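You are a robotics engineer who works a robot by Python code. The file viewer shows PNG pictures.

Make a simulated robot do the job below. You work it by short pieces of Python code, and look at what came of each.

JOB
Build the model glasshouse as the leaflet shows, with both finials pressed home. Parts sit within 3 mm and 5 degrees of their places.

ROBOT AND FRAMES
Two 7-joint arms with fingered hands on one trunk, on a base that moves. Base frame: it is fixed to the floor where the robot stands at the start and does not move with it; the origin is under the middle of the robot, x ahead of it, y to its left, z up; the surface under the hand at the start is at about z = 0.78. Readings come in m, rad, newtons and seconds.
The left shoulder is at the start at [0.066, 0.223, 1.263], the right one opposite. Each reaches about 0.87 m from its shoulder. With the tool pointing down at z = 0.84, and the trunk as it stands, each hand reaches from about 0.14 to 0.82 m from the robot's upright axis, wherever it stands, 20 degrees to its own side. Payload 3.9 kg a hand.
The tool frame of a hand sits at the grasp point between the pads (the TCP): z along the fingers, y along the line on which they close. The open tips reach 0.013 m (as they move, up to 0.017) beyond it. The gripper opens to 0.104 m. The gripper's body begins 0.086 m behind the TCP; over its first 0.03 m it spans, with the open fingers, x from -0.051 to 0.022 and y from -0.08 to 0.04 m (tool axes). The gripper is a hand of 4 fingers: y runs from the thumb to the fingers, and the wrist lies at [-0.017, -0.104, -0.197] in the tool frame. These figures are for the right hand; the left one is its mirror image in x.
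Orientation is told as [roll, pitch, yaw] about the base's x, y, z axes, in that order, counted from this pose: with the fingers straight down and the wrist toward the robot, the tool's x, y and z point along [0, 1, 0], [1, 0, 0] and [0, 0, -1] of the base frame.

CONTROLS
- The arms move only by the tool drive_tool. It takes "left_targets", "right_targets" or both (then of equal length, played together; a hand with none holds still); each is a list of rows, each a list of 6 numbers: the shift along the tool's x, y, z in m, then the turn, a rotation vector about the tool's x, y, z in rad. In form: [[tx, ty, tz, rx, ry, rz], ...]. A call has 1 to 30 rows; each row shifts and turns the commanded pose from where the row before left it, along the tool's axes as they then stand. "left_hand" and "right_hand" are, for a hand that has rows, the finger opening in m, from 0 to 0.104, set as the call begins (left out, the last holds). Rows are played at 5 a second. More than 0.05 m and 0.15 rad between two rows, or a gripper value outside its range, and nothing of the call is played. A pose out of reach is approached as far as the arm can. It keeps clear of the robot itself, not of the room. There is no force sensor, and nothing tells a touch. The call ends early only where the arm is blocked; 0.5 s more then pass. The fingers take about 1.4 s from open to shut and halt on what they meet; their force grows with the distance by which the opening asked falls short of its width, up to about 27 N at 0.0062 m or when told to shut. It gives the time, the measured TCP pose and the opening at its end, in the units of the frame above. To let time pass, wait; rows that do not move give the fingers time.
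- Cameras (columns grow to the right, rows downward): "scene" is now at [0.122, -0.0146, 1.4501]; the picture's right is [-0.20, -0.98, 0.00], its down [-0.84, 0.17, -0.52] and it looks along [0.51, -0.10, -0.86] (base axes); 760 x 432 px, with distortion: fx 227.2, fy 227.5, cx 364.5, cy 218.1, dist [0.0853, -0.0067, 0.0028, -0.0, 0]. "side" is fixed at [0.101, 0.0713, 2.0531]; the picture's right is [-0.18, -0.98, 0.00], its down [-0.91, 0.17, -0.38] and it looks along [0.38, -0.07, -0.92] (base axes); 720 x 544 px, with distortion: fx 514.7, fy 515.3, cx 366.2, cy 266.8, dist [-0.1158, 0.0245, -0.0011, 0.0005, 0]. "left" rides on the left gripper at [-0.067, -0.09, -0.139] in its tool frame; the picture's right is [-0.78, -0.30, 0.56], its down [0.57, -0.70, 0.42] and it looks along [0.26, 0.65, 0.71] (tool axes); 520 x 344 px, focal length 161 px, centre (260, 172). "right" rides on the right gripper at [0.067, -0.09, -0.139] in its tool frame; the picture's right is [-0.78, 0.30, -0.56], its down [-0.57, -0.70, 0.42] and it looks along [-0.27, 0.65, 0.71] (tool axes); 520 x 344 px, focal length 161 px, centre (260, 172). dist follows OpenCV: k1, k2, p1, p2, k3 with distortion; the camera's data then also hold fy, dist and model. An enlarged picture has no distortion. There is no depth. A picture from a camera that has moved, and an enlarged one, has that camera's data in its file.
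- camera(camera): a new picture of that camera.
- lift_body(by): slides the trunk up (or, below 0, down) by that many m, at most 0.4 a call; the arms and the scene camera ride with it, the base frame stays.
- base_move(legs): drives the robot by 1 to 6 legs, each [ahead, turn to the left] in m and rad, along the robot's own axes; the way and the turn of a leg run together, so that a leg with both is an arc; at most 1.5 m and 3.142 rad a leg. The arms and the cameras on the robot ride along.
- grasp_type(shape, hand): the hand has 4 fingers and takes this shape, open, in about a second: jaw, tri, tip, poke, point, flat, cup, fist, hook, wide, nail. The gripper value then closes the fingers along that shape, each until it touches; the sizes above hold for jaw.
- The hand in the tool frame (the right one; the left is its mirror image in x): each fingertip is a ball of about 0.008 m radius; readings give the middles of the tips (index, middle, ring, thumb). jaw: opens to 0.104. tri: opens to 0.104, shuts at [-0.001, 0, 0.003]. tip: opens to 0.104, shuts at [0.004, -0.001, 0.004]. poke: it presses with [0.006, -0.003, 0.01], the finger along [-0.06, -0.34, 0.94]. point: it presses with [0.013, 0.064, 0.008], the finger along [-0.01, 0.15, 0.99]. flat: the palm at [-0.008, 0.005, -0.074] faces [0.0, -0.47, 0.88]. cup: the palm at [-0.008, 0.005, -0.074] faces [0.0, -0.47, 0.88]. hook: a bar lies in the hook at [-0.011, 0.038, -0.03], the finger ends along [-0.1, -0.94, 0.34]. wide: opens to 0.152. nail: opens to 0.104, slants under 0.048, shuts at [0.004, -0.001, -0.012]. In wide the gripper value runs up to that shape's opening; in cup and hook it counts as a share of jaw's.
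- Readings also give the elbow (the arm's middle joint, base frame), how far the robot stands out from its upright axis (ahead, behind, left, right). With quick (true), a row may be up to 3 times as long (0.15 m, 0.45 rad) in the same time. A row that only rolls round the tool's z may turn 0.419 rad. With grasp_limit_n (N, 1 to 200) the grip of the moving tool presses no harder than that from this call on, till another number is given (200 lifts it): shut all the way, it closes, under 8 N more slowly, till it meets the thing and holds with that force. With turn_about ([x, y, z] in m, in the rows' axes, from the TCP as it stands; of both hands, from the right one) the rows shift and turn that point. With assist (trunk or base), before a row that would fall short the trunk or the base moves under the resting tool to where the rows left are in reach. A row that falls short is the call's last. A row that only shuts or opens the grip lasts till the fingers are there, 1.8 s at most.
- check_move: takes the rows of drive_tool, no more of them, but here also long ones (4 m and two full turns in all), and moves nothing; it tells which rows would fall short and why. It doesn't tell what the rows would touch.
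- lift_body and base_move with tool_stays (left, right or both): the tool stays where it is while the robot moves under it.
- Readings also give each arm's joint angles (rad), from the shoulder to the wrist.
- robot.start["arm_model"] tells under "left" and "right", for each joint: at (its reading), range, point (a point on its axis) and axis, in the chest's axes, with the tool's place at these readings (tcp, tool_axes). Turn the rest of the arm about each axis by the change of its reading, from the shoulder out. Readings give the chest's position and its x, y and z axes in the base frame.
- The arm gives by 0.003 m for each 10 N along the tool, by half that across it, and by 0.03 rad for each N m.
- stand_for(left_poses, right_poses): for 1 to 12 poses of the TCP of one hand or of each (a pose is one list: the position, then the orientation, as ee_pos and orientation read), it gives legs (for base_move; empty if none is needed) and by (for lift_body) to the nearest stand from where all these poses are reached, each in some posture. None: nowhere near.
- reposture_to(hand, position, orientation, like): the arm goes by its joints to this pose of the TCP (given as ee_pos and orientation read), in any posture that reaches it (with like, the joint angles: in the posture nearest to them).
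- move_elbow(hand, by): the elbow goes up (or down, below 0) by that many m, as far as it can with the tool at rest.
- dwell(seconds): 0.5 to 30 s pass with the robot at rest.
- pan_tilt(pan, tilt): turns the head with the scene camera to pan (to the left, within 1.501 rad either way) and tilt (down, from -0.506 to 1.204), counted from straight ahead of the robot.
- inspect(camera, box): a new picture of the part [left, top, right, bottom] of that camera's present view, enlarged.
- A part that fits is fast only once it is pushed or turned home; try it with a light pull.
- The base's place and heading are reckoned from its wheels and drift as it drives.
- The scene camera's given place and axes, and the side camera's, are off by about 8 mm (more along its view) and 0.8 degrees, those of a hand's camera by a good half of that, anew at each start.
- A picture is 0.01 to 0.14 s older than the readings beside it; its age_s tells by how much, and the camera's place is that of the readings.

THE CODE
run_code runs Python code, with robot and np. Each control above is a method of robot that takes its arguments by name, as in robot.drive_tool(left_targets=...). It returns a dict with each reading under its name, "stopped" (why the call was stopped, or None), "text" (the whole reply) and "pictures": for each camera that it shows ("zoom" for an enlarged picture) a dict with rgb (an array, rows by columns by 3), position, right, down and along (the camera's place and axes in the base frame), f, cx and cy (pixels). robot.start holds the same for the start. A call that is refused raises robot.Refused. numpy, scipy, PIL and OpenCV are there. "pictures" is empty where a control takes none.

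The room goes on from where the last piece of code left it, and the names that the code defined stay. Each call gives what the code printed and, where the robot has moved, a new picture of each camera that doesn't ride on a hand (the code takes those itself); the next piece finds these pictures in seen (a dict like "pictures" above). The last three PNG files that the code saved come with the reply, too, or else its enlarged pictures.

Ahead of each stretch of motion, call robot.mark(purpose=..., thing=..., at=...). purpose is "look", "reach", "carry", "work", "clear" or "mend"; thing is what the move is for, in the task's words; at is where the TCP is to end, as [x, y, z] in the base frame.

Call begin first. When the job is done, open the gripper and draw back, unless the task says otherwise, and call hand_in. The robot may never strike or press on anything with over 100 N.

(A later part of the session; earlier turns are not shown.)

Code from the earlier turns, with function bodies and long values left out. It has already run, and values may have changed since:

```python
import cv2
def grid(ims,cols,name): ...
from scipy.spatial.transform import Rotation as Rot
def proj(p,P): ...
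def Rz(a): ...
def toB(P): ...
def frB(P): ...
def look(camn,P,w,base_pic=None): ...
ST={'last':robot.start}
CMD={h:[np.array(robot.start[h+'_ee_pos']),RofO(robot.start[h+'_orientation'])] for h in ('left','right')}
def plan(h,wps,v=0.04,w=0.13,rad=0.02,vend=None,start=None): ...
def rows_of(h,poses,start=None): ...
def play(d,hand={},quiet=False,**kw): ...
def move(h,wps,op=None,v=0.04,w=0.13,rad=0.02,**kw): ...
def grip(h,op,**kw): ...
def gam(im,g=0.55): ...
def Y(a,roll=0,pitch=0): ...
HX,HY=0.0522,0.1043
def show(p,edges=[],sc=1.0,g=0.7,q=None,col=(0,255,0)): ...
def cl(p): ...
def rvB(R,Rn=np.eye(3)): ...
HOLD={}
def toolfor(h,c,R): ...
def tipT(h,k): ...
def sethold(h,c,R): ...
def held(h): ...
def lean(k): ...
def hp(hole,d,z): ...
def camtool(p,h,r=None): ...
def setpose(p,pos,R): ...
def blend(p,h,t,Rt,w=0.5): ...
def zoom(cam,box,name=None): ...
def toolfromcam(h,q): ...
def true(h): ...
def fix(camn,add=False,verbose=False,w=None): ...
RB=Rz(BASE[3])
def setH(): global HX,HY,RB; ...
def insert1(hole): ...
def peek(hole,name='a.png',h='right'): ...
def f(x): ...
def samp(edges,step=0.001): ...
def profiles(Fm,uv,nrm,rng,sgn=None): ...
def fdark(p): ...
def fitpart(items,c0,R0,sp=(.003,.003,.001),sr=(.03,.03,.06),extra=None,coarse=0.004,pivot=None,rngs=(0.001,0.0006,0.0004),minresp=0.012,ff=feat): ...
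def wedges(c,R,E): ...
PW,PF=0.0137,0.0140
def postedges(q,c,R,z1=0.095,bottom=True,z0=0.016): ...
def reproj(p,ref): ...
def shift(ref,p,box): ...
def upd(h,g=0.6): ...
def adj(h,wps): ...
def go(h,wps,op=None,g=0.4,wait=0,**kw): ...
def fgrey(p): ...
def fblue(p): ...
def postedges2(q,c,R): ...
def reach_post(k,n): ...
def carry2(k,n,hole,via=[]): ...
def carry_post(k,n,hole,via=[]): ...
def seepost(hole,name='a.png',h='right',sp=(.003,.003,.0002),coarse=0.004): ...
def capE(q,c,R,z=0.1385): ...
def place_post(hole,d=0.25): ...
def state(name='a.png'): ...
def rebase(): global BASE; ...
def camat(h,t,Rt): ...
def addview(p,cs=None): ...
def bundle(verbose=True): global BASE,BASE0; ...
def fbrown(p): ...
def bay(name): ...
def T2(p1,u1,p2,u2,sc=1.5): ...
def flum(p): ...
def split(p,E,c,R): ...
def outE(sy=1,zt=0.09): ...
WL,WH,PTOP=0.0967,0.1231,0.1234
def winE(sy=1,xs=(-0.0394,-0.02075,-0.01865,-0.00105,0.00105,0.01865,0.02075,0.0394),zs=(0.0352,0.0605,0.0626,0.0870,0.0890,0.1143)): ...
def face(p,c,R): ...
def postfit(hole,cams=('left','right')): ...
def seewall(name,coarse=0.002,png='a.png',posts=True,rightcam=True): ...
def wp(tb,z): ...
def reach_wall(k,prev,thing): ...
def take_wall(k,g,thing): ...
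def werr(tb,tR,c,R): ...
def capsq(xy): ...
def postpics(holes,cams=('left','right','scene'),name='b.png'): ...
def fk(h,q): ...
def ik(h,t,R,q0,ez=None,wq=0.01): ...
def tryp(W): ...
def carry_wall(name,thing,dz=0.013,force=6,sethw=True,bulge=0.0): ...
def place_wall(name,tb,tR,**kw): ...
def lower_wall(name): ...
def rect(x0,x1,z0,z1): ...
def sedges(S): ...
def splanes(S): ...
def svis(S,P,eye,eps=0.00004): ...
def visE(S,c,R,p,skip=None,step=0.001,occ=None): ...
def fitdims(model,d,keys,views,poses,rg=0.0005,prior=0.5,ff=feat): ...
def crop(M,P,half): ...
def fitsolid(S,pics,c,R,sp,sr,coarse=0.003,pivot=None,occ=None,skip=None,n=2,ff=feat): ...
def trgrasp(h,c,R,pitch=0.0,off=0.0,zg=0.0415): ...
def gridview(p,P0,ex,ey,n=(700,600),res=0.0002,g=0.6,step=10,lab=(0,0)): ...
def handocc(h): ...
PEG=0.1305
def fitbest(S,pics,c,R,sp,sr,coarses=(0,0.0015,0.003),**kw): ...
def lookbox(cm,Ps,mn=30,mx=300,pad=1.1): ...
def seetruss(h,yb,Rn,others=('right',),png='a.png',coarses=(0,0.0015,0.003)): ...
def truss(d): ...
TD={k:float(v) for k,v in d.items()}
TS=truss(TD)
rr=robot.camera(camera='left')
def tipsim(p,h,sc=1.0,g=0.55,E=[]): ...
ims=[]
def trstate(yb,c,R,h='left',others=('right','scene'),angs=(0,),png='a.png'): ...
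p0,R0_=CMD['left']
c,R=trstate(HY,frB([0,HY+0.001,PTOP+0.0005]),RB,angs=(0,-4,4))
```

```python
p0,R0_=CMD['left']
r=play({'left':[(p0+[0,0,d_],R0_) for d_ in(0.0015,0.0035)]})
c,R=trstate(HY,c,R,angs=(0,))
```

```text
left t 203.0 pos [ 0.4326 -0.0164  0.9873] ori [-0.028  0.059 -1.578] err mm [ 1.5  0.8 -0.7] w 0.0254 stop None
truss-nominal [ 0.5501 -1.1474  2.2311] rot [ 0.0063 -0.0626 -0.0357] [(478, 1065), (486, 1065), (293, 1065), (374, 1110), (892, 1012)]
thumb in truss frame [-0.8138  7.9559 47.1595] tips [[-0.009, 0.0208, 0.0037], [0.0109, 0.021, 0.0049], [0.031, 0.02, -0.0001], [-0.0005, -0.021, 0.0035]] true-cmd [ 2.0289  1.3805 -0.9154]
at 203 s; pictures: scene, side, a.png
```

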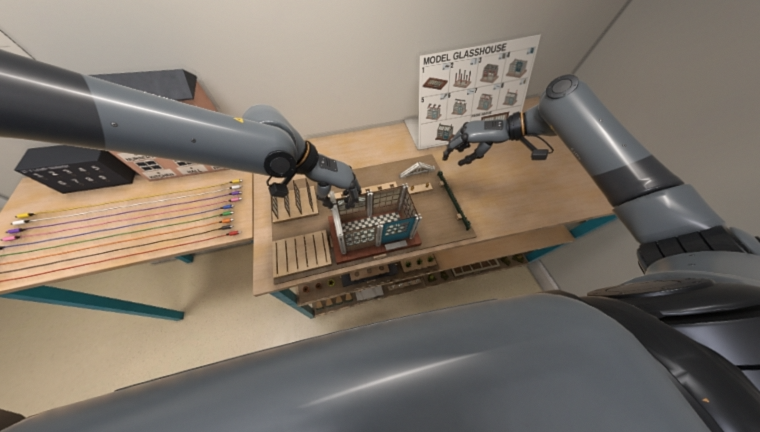

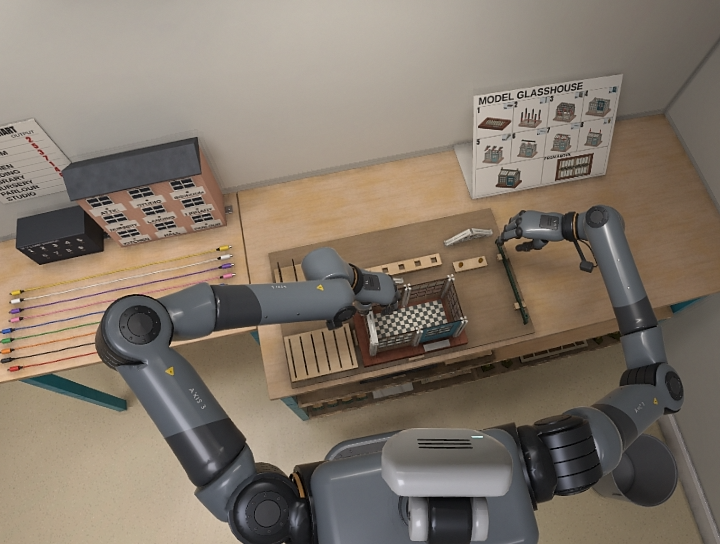

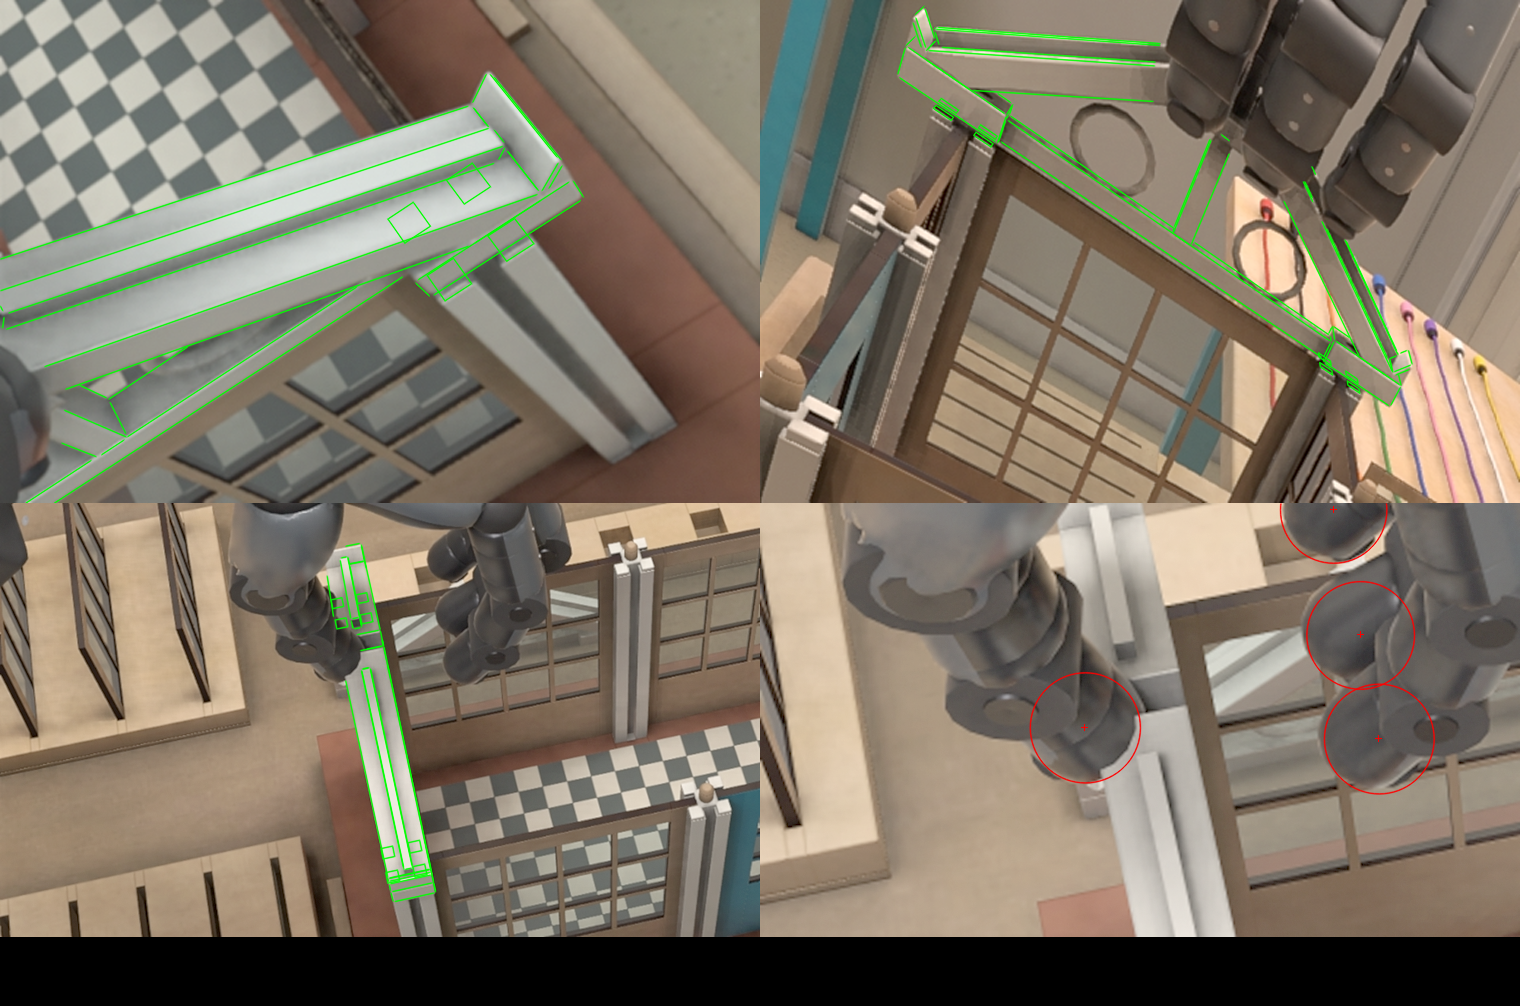

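```python
piv0=tipT('left',3).copy();pc0,Rc0=CMD['left'][0].copy(),CMD['left'][1].copy();tt0=true('left')[0].copy()
def twistpose(ang,dy,dz,ax=(0,0,1)):
    Q=Rot.from_rotvec(RB@np.array(ax,float)*np.radians(ang)).as_matrix()
    return (pc0+(Q-np.eye(3))@(tt0-piv0)+RB[:,1]*dy+np.array([0,0,dz]),Q@Rc0)
robot.mark(purpose='mend',thing='truss',at=twistpose(16,0.003,-0.0045)[0].tolist())
r=play({'left':[twistpose(*a_) for a_ in((0,0.0005,-0.0025),(0,0.0015,-0.0045),(4,0.002,-0.0045),(8,0.0025,-0.0045),(12,0.003,-0.0045),(16,0.003,-0.0045))]})
c,R=trstate(HY,frB([0,HY+0.001,PTOP+0.0005]),RB@Rz(0.02),angs=(0,-3));rebase()
```

```text
left t 204.7 pos [ 0.4382 -0.0124  0.9845] ori [-0.031  0.059 -1.297] err mm [1.4 0.8 1. ] w 0.0242 stop None
truss-nominal [1.05   0.2072 0.4699] rot [-0.7919  0.0552  0.9424] [(343, 855), (481, 855), (211, 855), (428, 1165), (893, 1089)]
thumb in truss frame [-1.4315  7.2454 46.5144] tips [[-0.009, 0.0208, 0.0037], [0.0109, 0.021, 0.0049], [0.031, 0.02, -0.0001], [-0.0008, -0.0199, 0.0035]] true-cmd [2.0053 0.8043 1.157 ]
base shift [0.4137 0.1517 0.4433] 80 0.5895831111041706
at 205 s; pictures: scene, side, a.png
```

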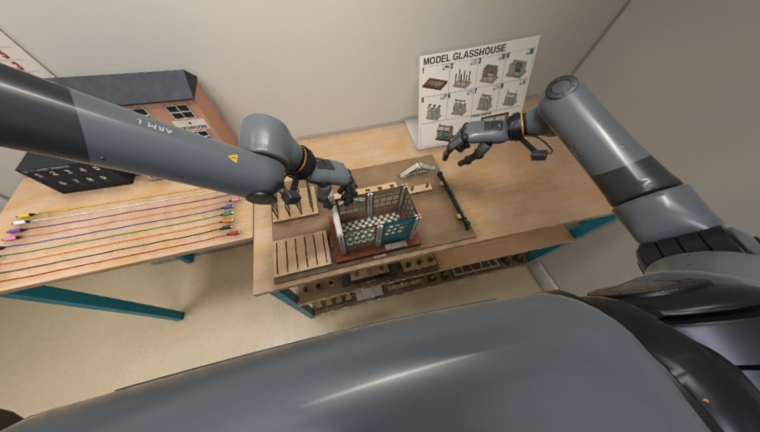

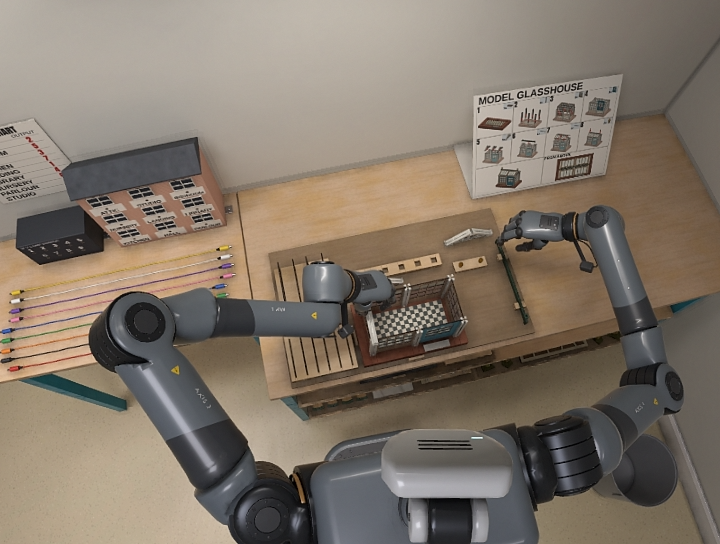

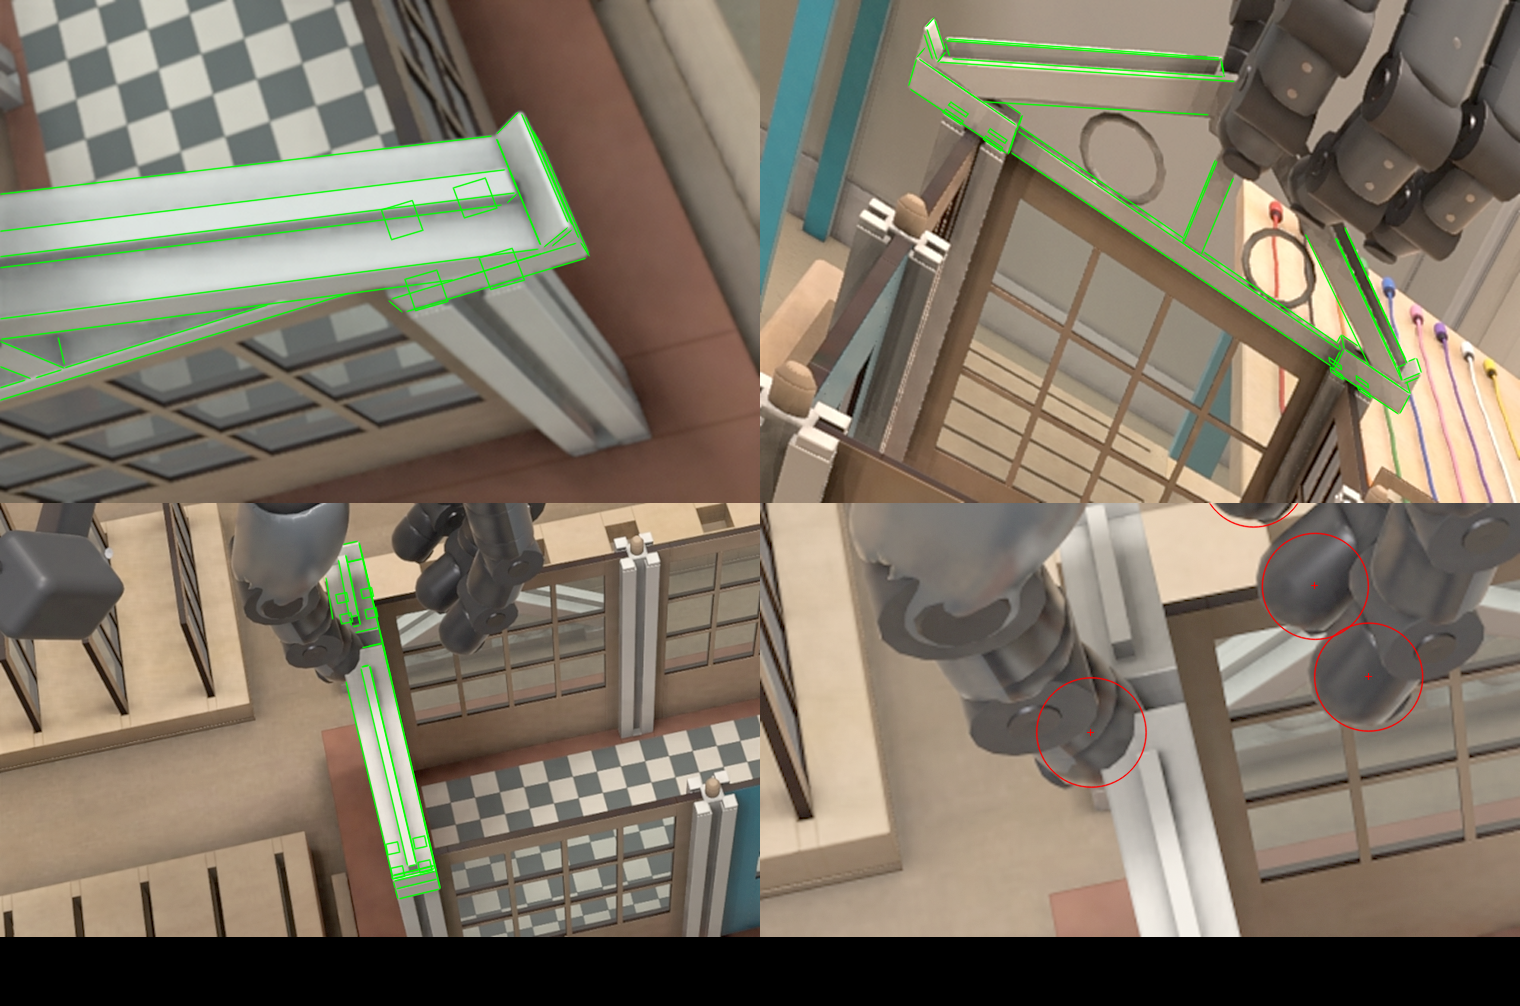

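```python
robot.mark(purpose='mend',thing='truss',at=twistpose(-16,0.0115,-0.0045)[0].tolist())
r=play({'left':[twistpose(*a_) for a_ in((16,0.005,-0.0045),(15,0.0075,-0.0045),(10,0.0085,-0.0045),(4,0.009,-0.0045),(-2,0.0098,-0.0045),(-8,0.0105,-0.0045),(-13,0.0112,-0.0045),(-16,0.0115,-0.0045))]})
c,R=trstate(HY,frB([0,HY+0.002,PTOP+0.0005]),RB,angs=(0,-3,-7));rebase()
```

```text
left t 206.5 pos [ 0.4265 -0.0043  0.9836] ori [-0.031  0.053 -1.858] err mm [1.7 0.7 0.1] w 0.0248 stop None
truss-nominal [ 0.258  -0.467   0.9326] rot [-0.1033 -0.1007 -0.034 ] [(379, 1086), (354, 1086), (210, 1086), (354, 1062), (956, 1164)]
thumb in truss frame [ 0.1245 17.4235 45.6652] tips [[-0.009, 0.0208, 0.0037], [0.0109, 0.021, 0.0049], [0.031, 0.02, -0.0001], [0.0001, -0.021, 0.0023]] true-cmd [ 2.1292  0.3891 -0.3293]
base shift [0.4159 0.1501 0.4418] 71 0.5902818525830519
at 207 s; pictures: scene, side, a.png
```

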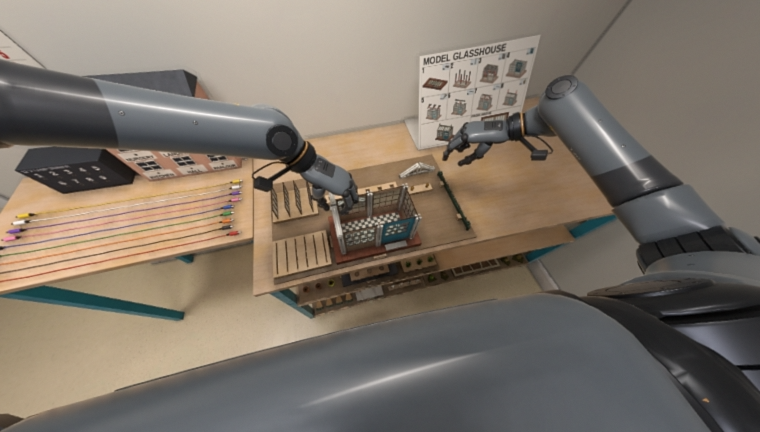

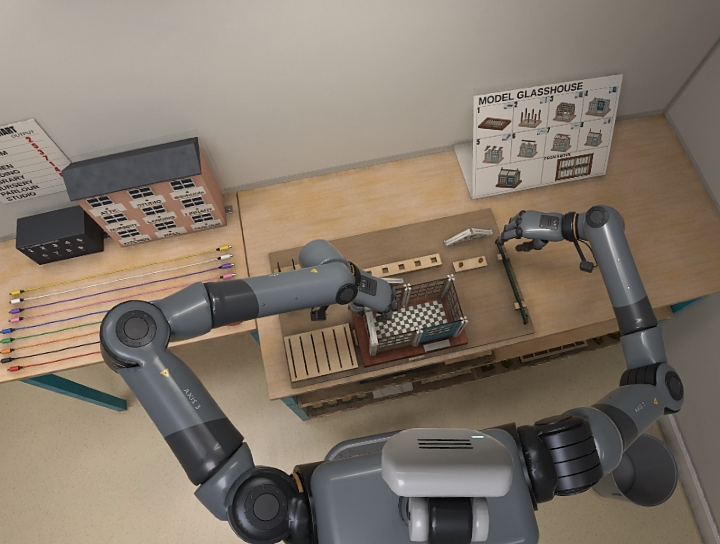

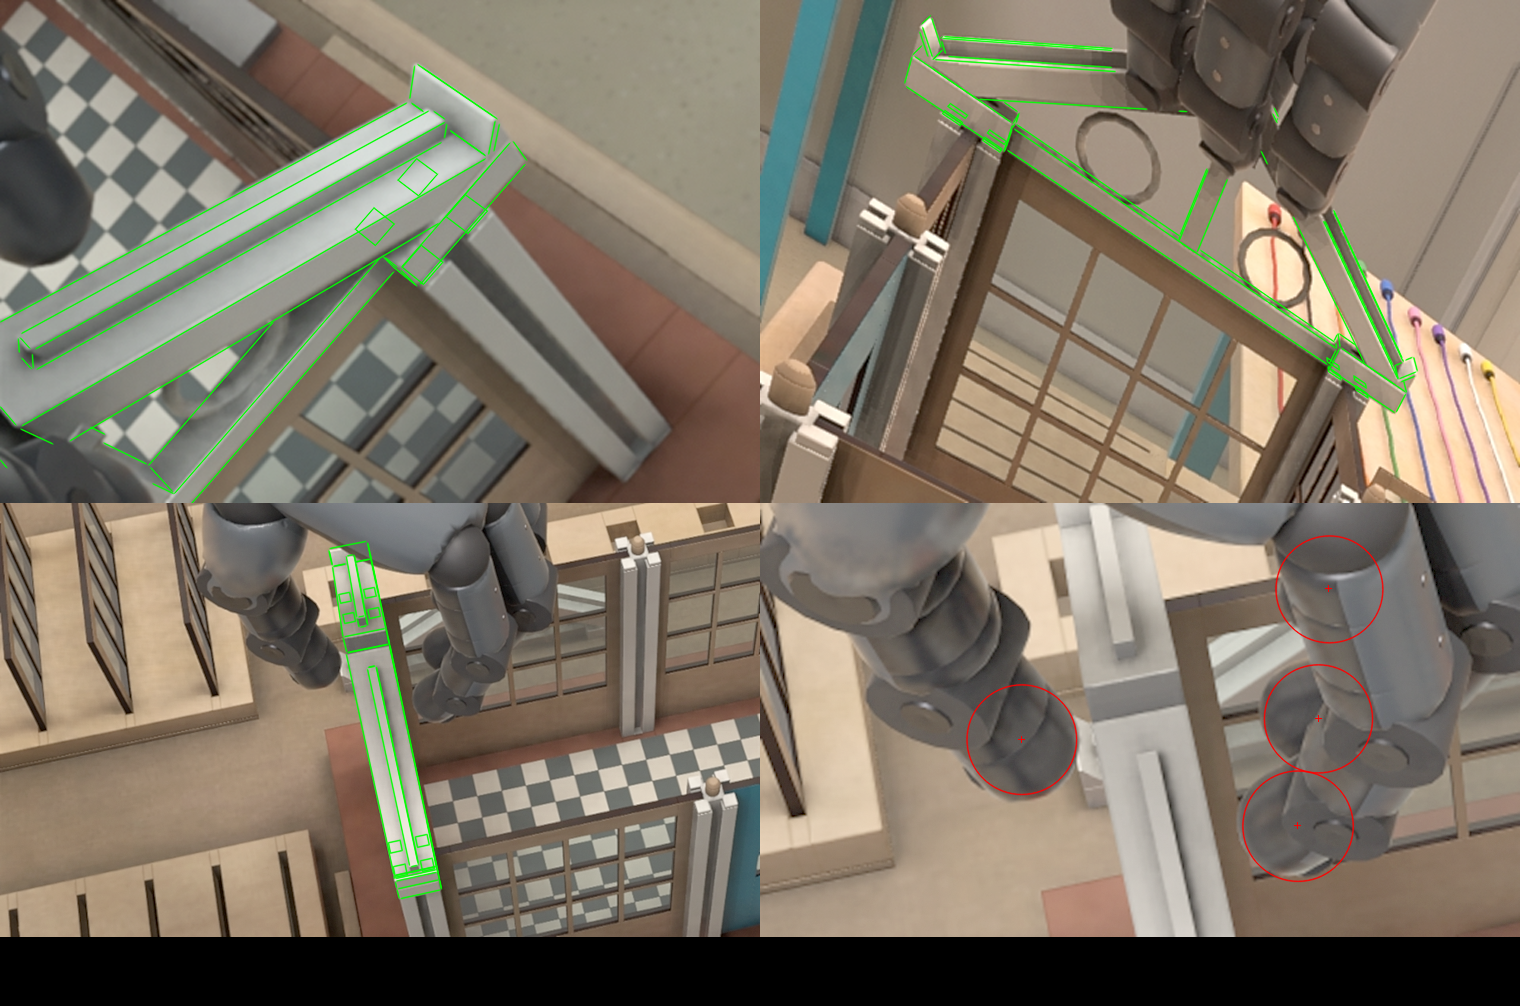

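```python
def tipgrasp(h,c,R,xo,lean=0.0,zg=None,yo=0.0):
    """tip pinch across a truss that stands along y; lean>0: hand's top away from robot"""
    sx=1 if h=='right' else -1;yw=rvB(R)[2]-np.pi/2
    Rt=RB@Rz(yw)@Rot.from_rotvec([0,lean,0]).as_matrix()@RB.T@Y(-sx*np.radians(17.5))
    zg=zg or (TD['ap']-(abs(xo)*1e3-TD['n'])*0.7-4.6)*1e-3
    P=c+R@[xo,yo,0]+[0,0,zg]
    return P-Rt@np.array([0.0040*sx,-0.0006,0.0037]),Rt
gA,RgA=tipgrasp('left',*TRA,-0.010,lean=0.06)
print(toB(gA),RB.T@RgA)
p=true('left')[0]
W=[(p+[0,0,0.035],None),(np.r_[gA[:2]+[0.010,0],p[2]+0.045],RgA)]
ps=plan('left',adj('left',W),v=0.04,w=0.14,rad=0.012)
ps2=plan('left',adj('left',W+[(gA+[0,0,0.03],RgA),(gA,RgA)]),v=0.04,w=0.14,rad=0.012)
rr=robot.check_move(left_targets=rows_of('left',ps2[:30]));print(len(ps),len(ps2),rr['text'][:300])
```

```text
[0.1173 0.0465 0.0257] [[-0.3113  0.9484 -0.06  ]
 [ 0.9501  0.3119 -0.0007]
 [ 0.018  -0.0572 -0.9982]]
19 24 every row is in reach
left fingertips at the last pose, as now bent (base frame): [[0.575, -0.055, 0.833], [0.568, -0.037, 0.834], [0.561, -0.018, 0.838], [0.534, -0.061, 0.837]]
at 207 s; pictures: scene, side
```

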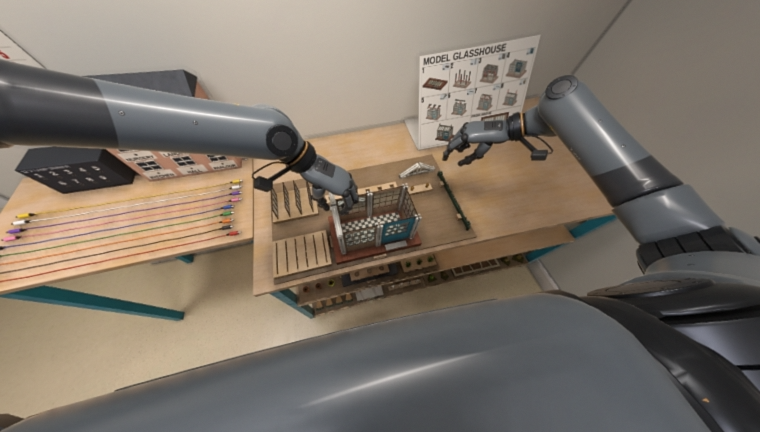

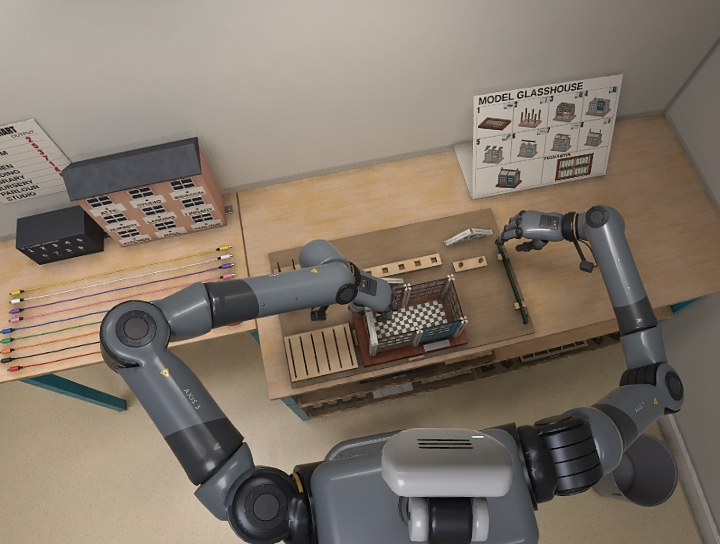

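```python
robot.mark(purpose='reach',thing='truss',at=gA.tolist())
r=play({'left':ps},quiet=True)
r=robot.grasp_type(shape='tip',hand='left');ST['last']=r;print(r['left_fingertips'],r['stopped'])
fix('left');upd('left',0.6)
r=go('left',[(gA+[0.006,0,0.09],RgA),(gA+[0,0,0.028],RgA)],op=0.026,v=0.02,rad=0.01)
print(r['left_fingertips'])
fix('left',w=120,verbose=True);fix('side');fix('scene');fix('right',w=110)
c,R=TRA
a=look('left',c+[0,0,0.02],150);b1=look('right',frB([0.09,0.03,0.11]),110);s2=look('side',frB([0.07,0.05,0.10]),100);s_=look('scene',frB([0.07,0.05,0.10]),80)
c,R,sd,inl=fitsolid(TS,[a],c,R,(.002,.002,.001),(.004,.004,.01),coarse=0.002,occ=handocc('left'));print(toB(c)*1e3,np.degrees(rvB(R)),inl);TRA2=[c,R]
grid([show(a,wedges(c,R,visE(TS,c,R,a)),1.45,q=cl(a)),gam(s_['rgb'],0.7),gam(s2['rgb'],0.7),show(b1,[],1.45)],2,'a.png')
print([np.round(toB(tipT('left',k))*1e3,1) for k in range(4)])
```

```text
[[-0.0124, 0.0569, 0.0042], [0.0107, -0.0016, -0.0432], [0.0301, -0.0062, -0.0494], [0.0001, -0.0594, 0.001]] None
left t 214.4 pos [ 0.5536 -0.0547  0.8666] ori [0.016 0.057 0.36 ] err mm [ 2.4  0.9 -0.1] w 0.0252 stop None
[[-0.009, 0.0199, 0.0044], [0.0105, -0.0023, -0.0465], [0.03, -0.0067, -0.0538], [0.0, -0.022, 0.0033]]
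left 87 fix mm/mrad [ 0.8  0.4  0.1  1.3 -1.5 -0.8] rms 0.37
[117.647   52.2953 -21.1646] [-0.0241 -0.214  90.6785] [(502, 812)]
[array([139.6,  43.8,  48.6]), array([115.3,  55.5, 100.9]), array([105.5,  72.7, 108.8]), array([97.1, 39.3, 52.1])]
at 214 s; pictures: scene, side, a.png
```

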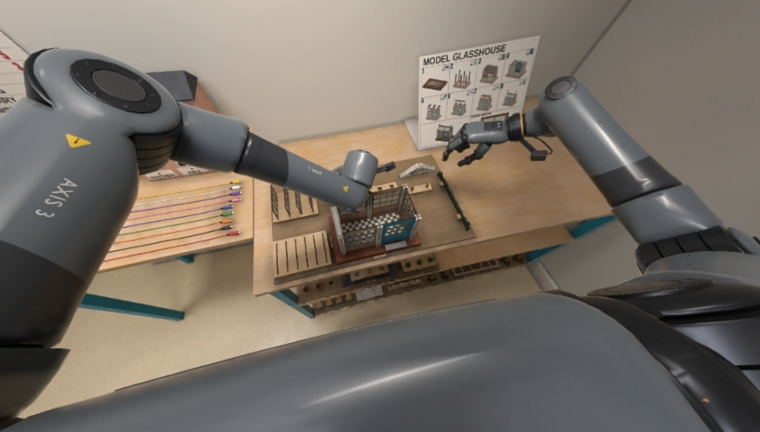

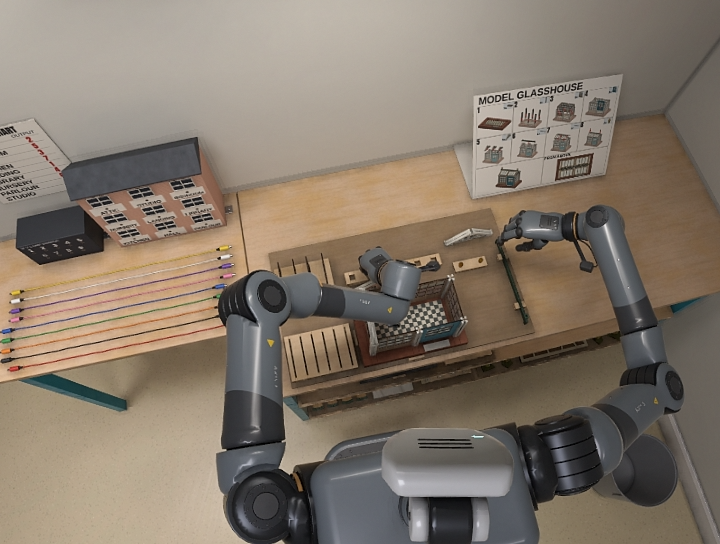

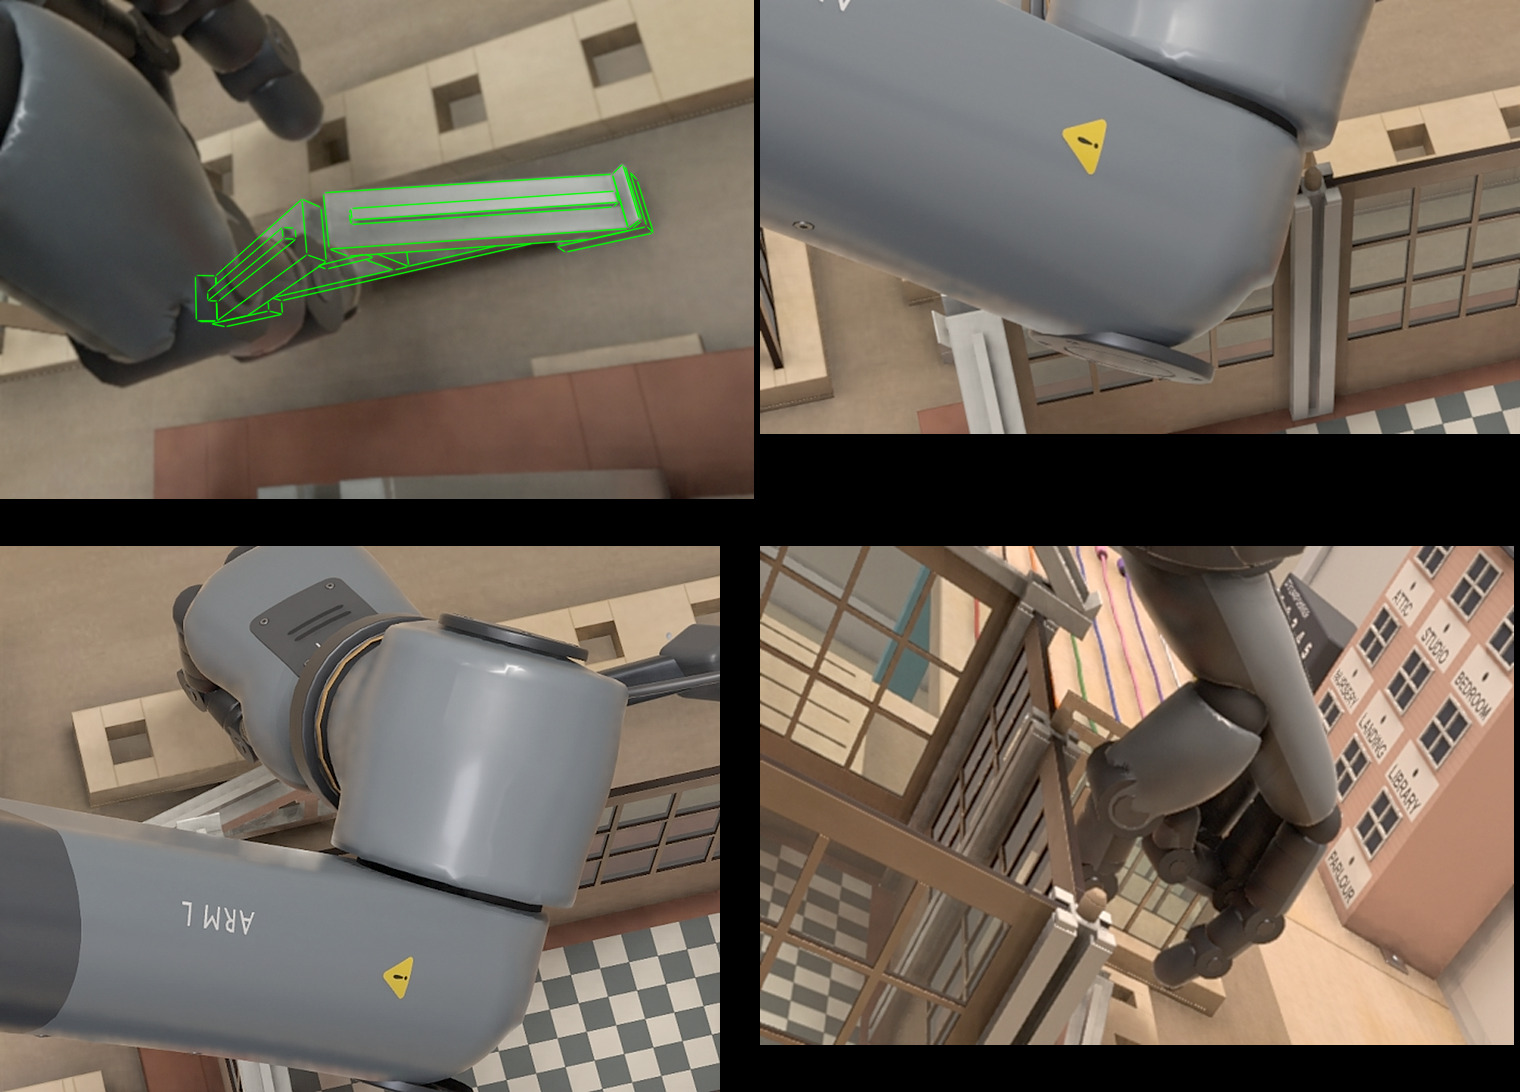

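```python
q=np.array(ST['last']['left_joint angles']);p_,Q,pts_=fk('left',q);print(np.round([toB(x)*1e3 for x in pts_]),toB(p_)*1e3)
el,wr=pts_[3],pts_[5]
def segd(P,a,b):
    t=np.clip((P-a)@(b-a)/((b-a)@(b-a)),0,1);return np.linalg.norm(P-a-t*(b-a))
dn=np.array([0,0,-0.028])
for nm,P in (('apexB',frB([0,HY,0.176])),('farB',frB([0.068,HY,0.139])),('wall',frB([HX,0.03,0.124])),('peg',frB([HX,0,0.131]))):
    print(nm,segd(P,el+dn,wr+dn),segd(P,pts_[6]+dn,wr+dn))
print('cam',toB(cl(a)['position'])*1e3-[0,0,28])
p=zoom('right',[100,0,300,132])
grid([gridview(p,frB([0.07,0.03,0.15]),RB[:,0],-RB[:,2],n=(900,800),res=0.0002,lab=(70,150)),gam(p['rgb'],0.6)],2,'a.png')
```

```text
[[-356.  274.  451.]
 [-333.  336.  473.]
 [-247.  332.  479.]
 [ -45.  300.  472.]
 [ -18.  221.  396.]
 [  25.   30.  256.]
 [  53.   40.  211.]] [117.0796  46.1725  53.8409]
apexB 0.08940046164756327 0.08309500579131401
farB 0.12415675385692578 0.07906685592128375
wall 0.10801566581898278 0.05954805698440029
peg 0.10569637787734067 0.06556641525461004
cam [ 57.6544 -46.7021 171.1499]
at 214 s; pictures: a.png
```

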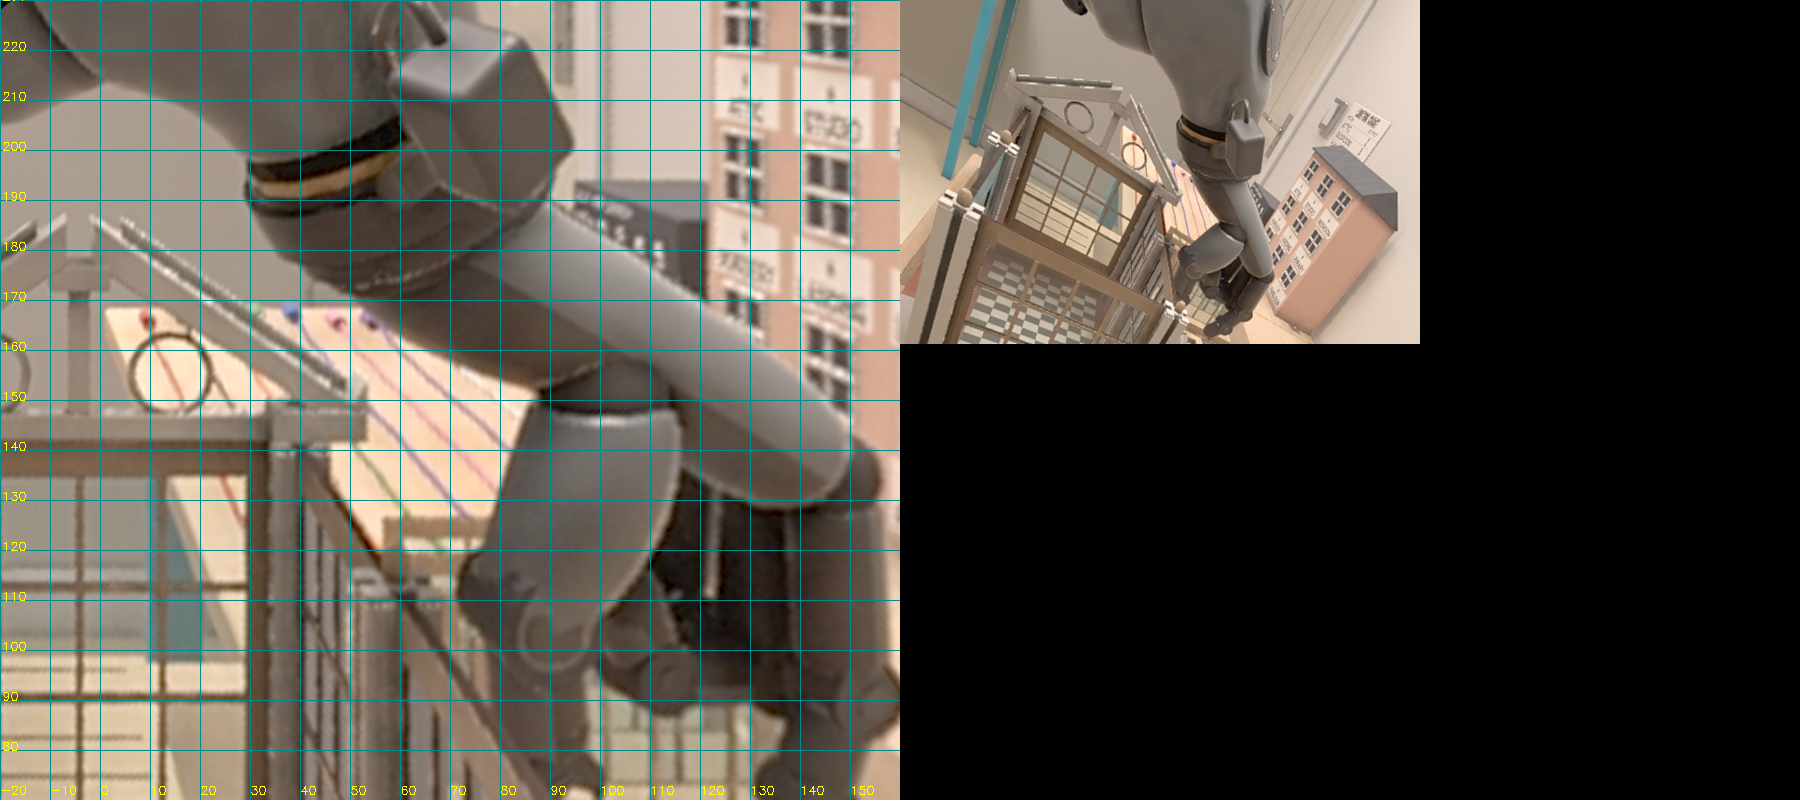

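```python
def tipgrasp(h,c,R,xo,lean=0.0,zg=None,yo=0.0):
    sx=1 if h=='right' else -1;yw=rvB(R)[2]-np.pi/2
    Rt=RB@Rz(yw)@Rot.from_rotvec([0,lean,0]).as_matrix()@RB.T@Y(-sx*np.radians(15.5))
    zg=zg or (TD['ap']-(abs(xo)*1e3-TD['n'])*0.7-4.6)*1e-3
    P=c+R@[xo,yo,0]+[0,0,zg]
    return P-Rt@np.array([0.0040*sx,-0.0006,0.0037]),Rt
gA,RgA=tipgrasp('left',*TRA2,-0.0105,lean=0.005,zg=0.0418)
upd('left',0.8)
r=go('left',[(gA+[0,0,0.012],RgA),(gA,RgA)],v=0.01,w=0.05,rad=0.004,quiet=True,g=0)
fix('left',w=120);c,R=TRA2
tp=[R.T@(tipT('left',k)-c)*1e3 for k in(0,3)];print('tips in truss frame',np.round(tp,1),(true('left')[0]-CMD['left'][0])*1e3)
```

```text
tips in truss frame [[-10.1 -20.6  40.9]
 [-12.6  22.1  42.5]] [ 1.9033  0.3404 -0.4367]
at 216 s; pictures: scene, side, 2591_zoom.png, 2593_zoom.png, 2595_zoom.png
```

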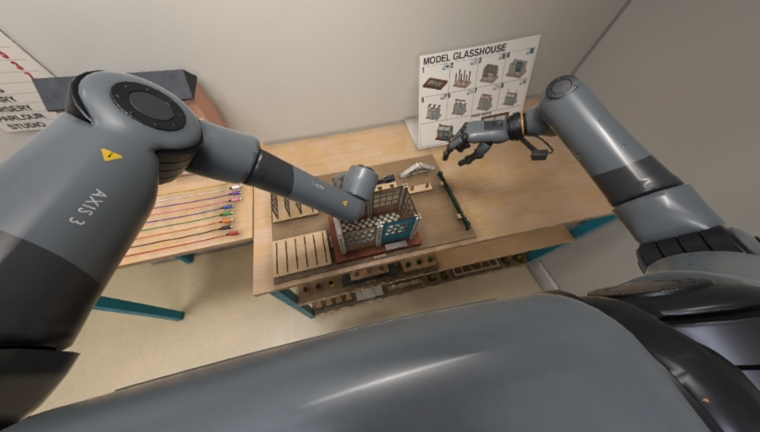

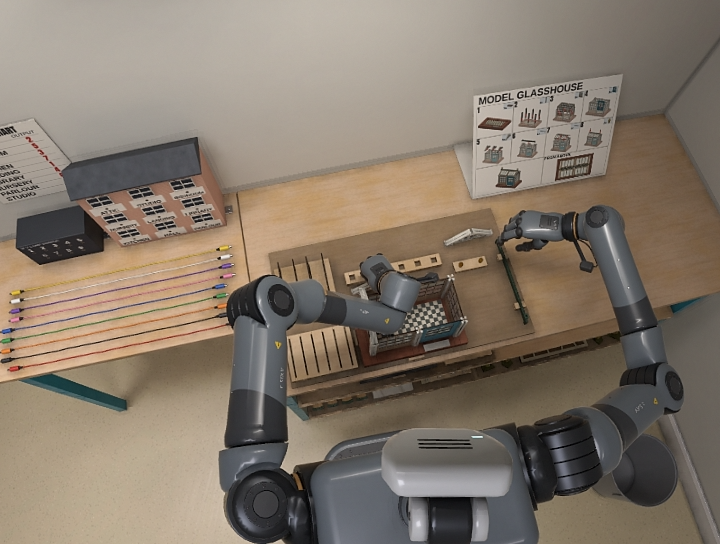

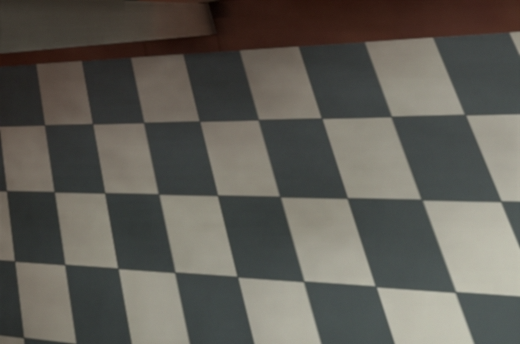

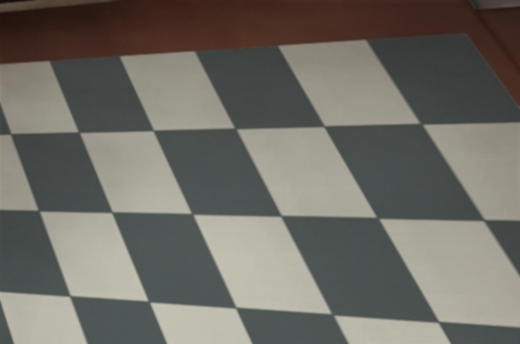

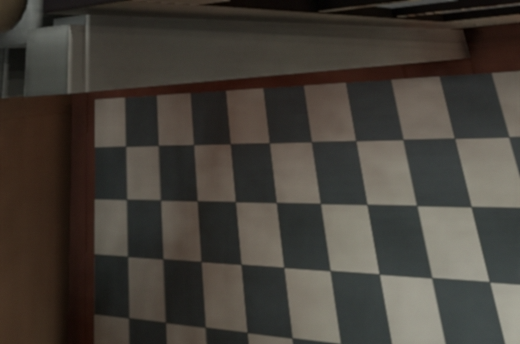

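```python
r=grip('left',0.0,grasp_limit_n=7);print(r['left_fingertips'])
def refit_held(h,c,R,w=190,fixw=120,coarses=(0,0.002)):
    fix(h,w=fixw);a=look(h,c+R@[0,0,0.02],w);oc=handocc(h)
    c,R,sd,inl=fitbest(TS,[a],c,R,(.002,.002,.002),(.04,.04,.04),coarses=coarses,occ=oc,pivot=(0,0,0.04));print(toB(c)*1e3,np.degrees(rvB(R,Rz(np.pi/2))),inl)
    sethold(h,c,R);print('tips in truss',np.round([R.T@(tipT(h,k)-c)*1e3 for k in(0,3)],1).tolist())
    return show(a,wedges(c,R,visE(TS,c,R,a,occ=oc)),1.45,q=cl(a))
im1=refit_held('left',*TRA2)
robot.mark(purpose='carry',thing='truss',at=toolfor('left',frB([0,0,PTOP]),RB)[0].tolist())
r=move('left',[(CMD['left'][0]+[0.002,0,0.03],None)],v=0.012);print(r['left_fingertips'])
fix('left',w=120)
im2=refit_held('left',*held('left'),coarses=(0,0.002,0.005))
grid([im1,im2],2,'a.png')
```

```text
left t 217.1 pos [ 0.5516 -0.0551  0.8367] ori [0.004 0.008 0.323] err mm [ 1.1  1.  -0.1] w 0.0085 stop None
[[-0.008, 0.0115, 0.0038], [0.0111, -0.0027, -0.0511], [0.0297, -0.0062, -0.0599], [0.0018, -0.0116, 0.0033]]
[116.356   53.1696 -20.4332] [ 0.0205  2.6798 -6.3408] [(446, 687)]
tips in truss [[-10.0, -13.1, 41.4], [-9.8, 12.0, 40.9]]
left t 218.3 pos [ 0.5539 -0.057   0.8673] ori [0.002 0.008 0.323] err mm [ 1.4 -0.9  0.5] w 0.0079 stop None
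[[-0.008, 0.0115, 0.0038], [0.0104, -0.0024, -0.0572], [0.0301, -0.0037, -0.0646], [0.0008, -0.0125, 0.003]]
[119.0678  51.6293   8.7051] [-0.8756  2.3987 -4.8025] [(419, 685)]
tips in truss [[-10.5, -12.6, 42.5], [-10.9, 13.0, 42.4]]
at 218 s; pictures: scene, side, a.png
```

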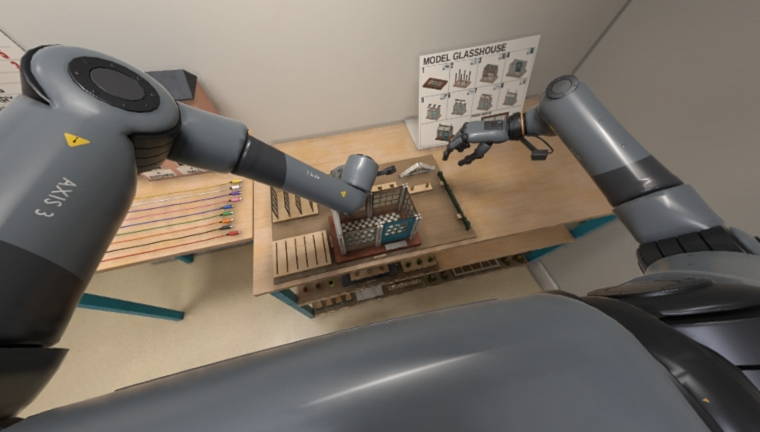

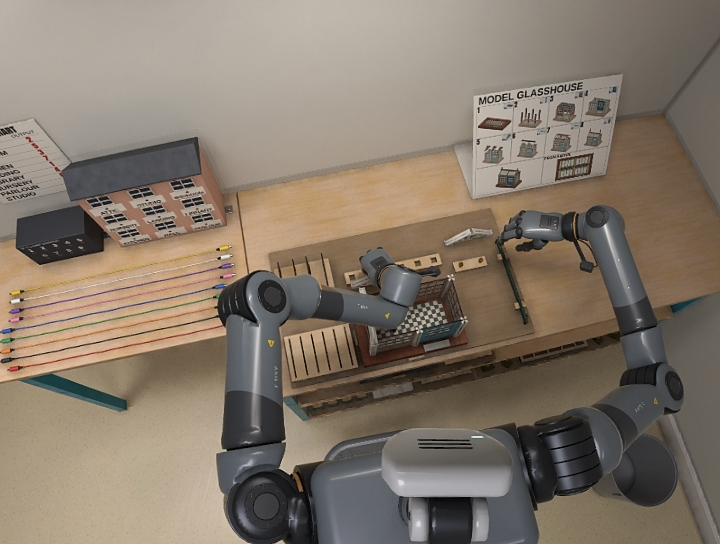

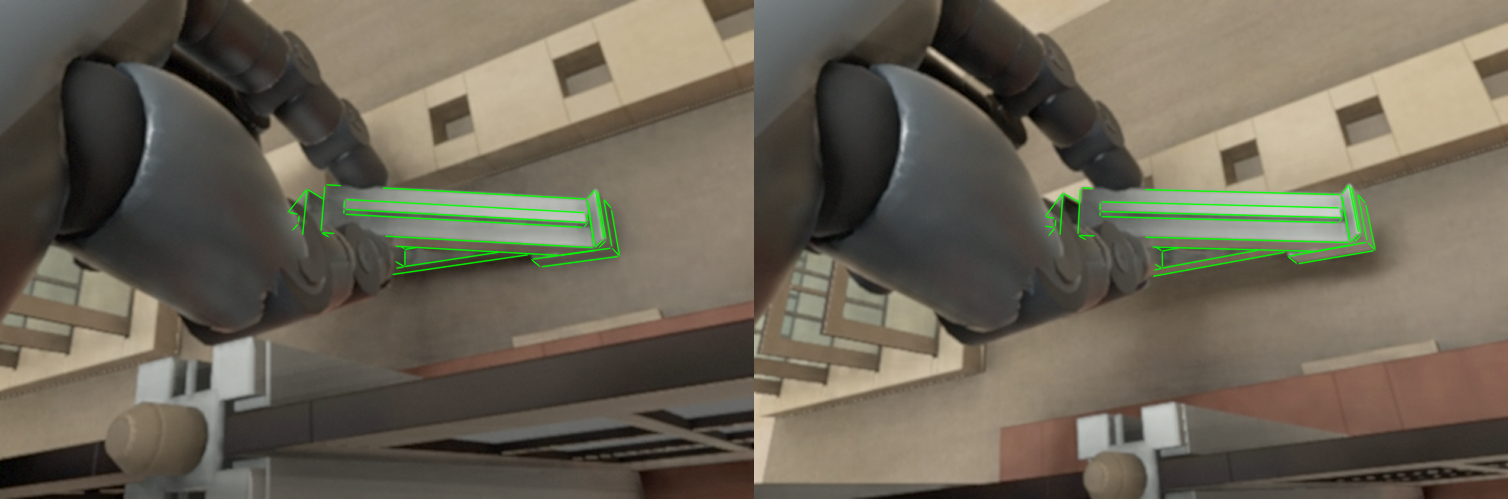

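```python
t0,R0t=true('left');upd('left',0.5)
t1,R1t=toolfor('left',frB([0,0,PEG+0.012]),RB)
W=[(np.r_[t0[:2]+[0.002,0],t1[2]+0.022],R0t),(t1+[0,0,0.022],R1t),(t1,R1t)]
ps=plan('left',adj('left',W),v=0.04,w=0.14,rad=0.014)
HL=HOLD['left'];mins=[]
for p_,Q in ps:
    c_=p_+Q@HL[0];R_=Q@HL[1];mins.append(np.round(np.r_[toB(c_+R_@[-0.068,0,0]),toB(c_+R_@[0.068,0,0])]*1e3))
print(np.array(mins))
rr=robot.check_move(left_targets=rows_of('left',ps[:30]));print(len(ps),rr['text'][:80])
if 'every row' in rr['text']:
    play({'left':ps})
    c,R,e=seetruss('left',0,RB,others=('right','scene'),coarses=(0,0.002,0.004))
```

```text
[[111. -16.  26. 122. 119.  24.]
 [112. -16.  57. 123. 119.  55.]
 [112. -16.  97. 123. 119.  95.]
 [113. -16. 137. 124. 119. 135.]
 [107. -17. 165. 124. 118. 163.]
 [ 87. -20. 166. 122. 112. 164.]
 [ 67. -21. 166. 120. 104. 164.]
 [ 48. -21. 166. 118.  95. 164.]
 [ 29. -21. 166. 114.  85. 164.]
 [ 11. -19. 166. 110.  74. 164.]
 [ -6. -17. 166. 105.  62. 164.]
 [-23. -14. 166.  98.  49. 164.]
 [-38. -10. 165.  90.  35. 164.]
 [-52.  -6. 165.  81.  21. 164.]
 [-65.  -2. 165.  71.   6. 165.]
 [-70.  -0. 156.  66.  -0. 156.]
 [-71.  -0. 143.  65.  -0. 143.]]
17 every row is in reach
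left fingertips at the last pose, as now bent (base frame)
left t 222.2 pos [ 0.4283 -0.1054  1.0003] ori [ 0.003 -0.041 -1.163] err mm [ 0.4  0.2 -0.4] w 0.0086 stop None
holes-pegs mm [[-0.99, -0.58, 19.22], [-1.03, 2.15, 18.84]] rot [-0.08  0.21  1.5 ] [(327, 699), (468, 699), (208, 699), (490, 1316), (376, 848)] hold [ 5.8  1.2 45.6]
at 222 s; pictures: scene, side, a.png
```

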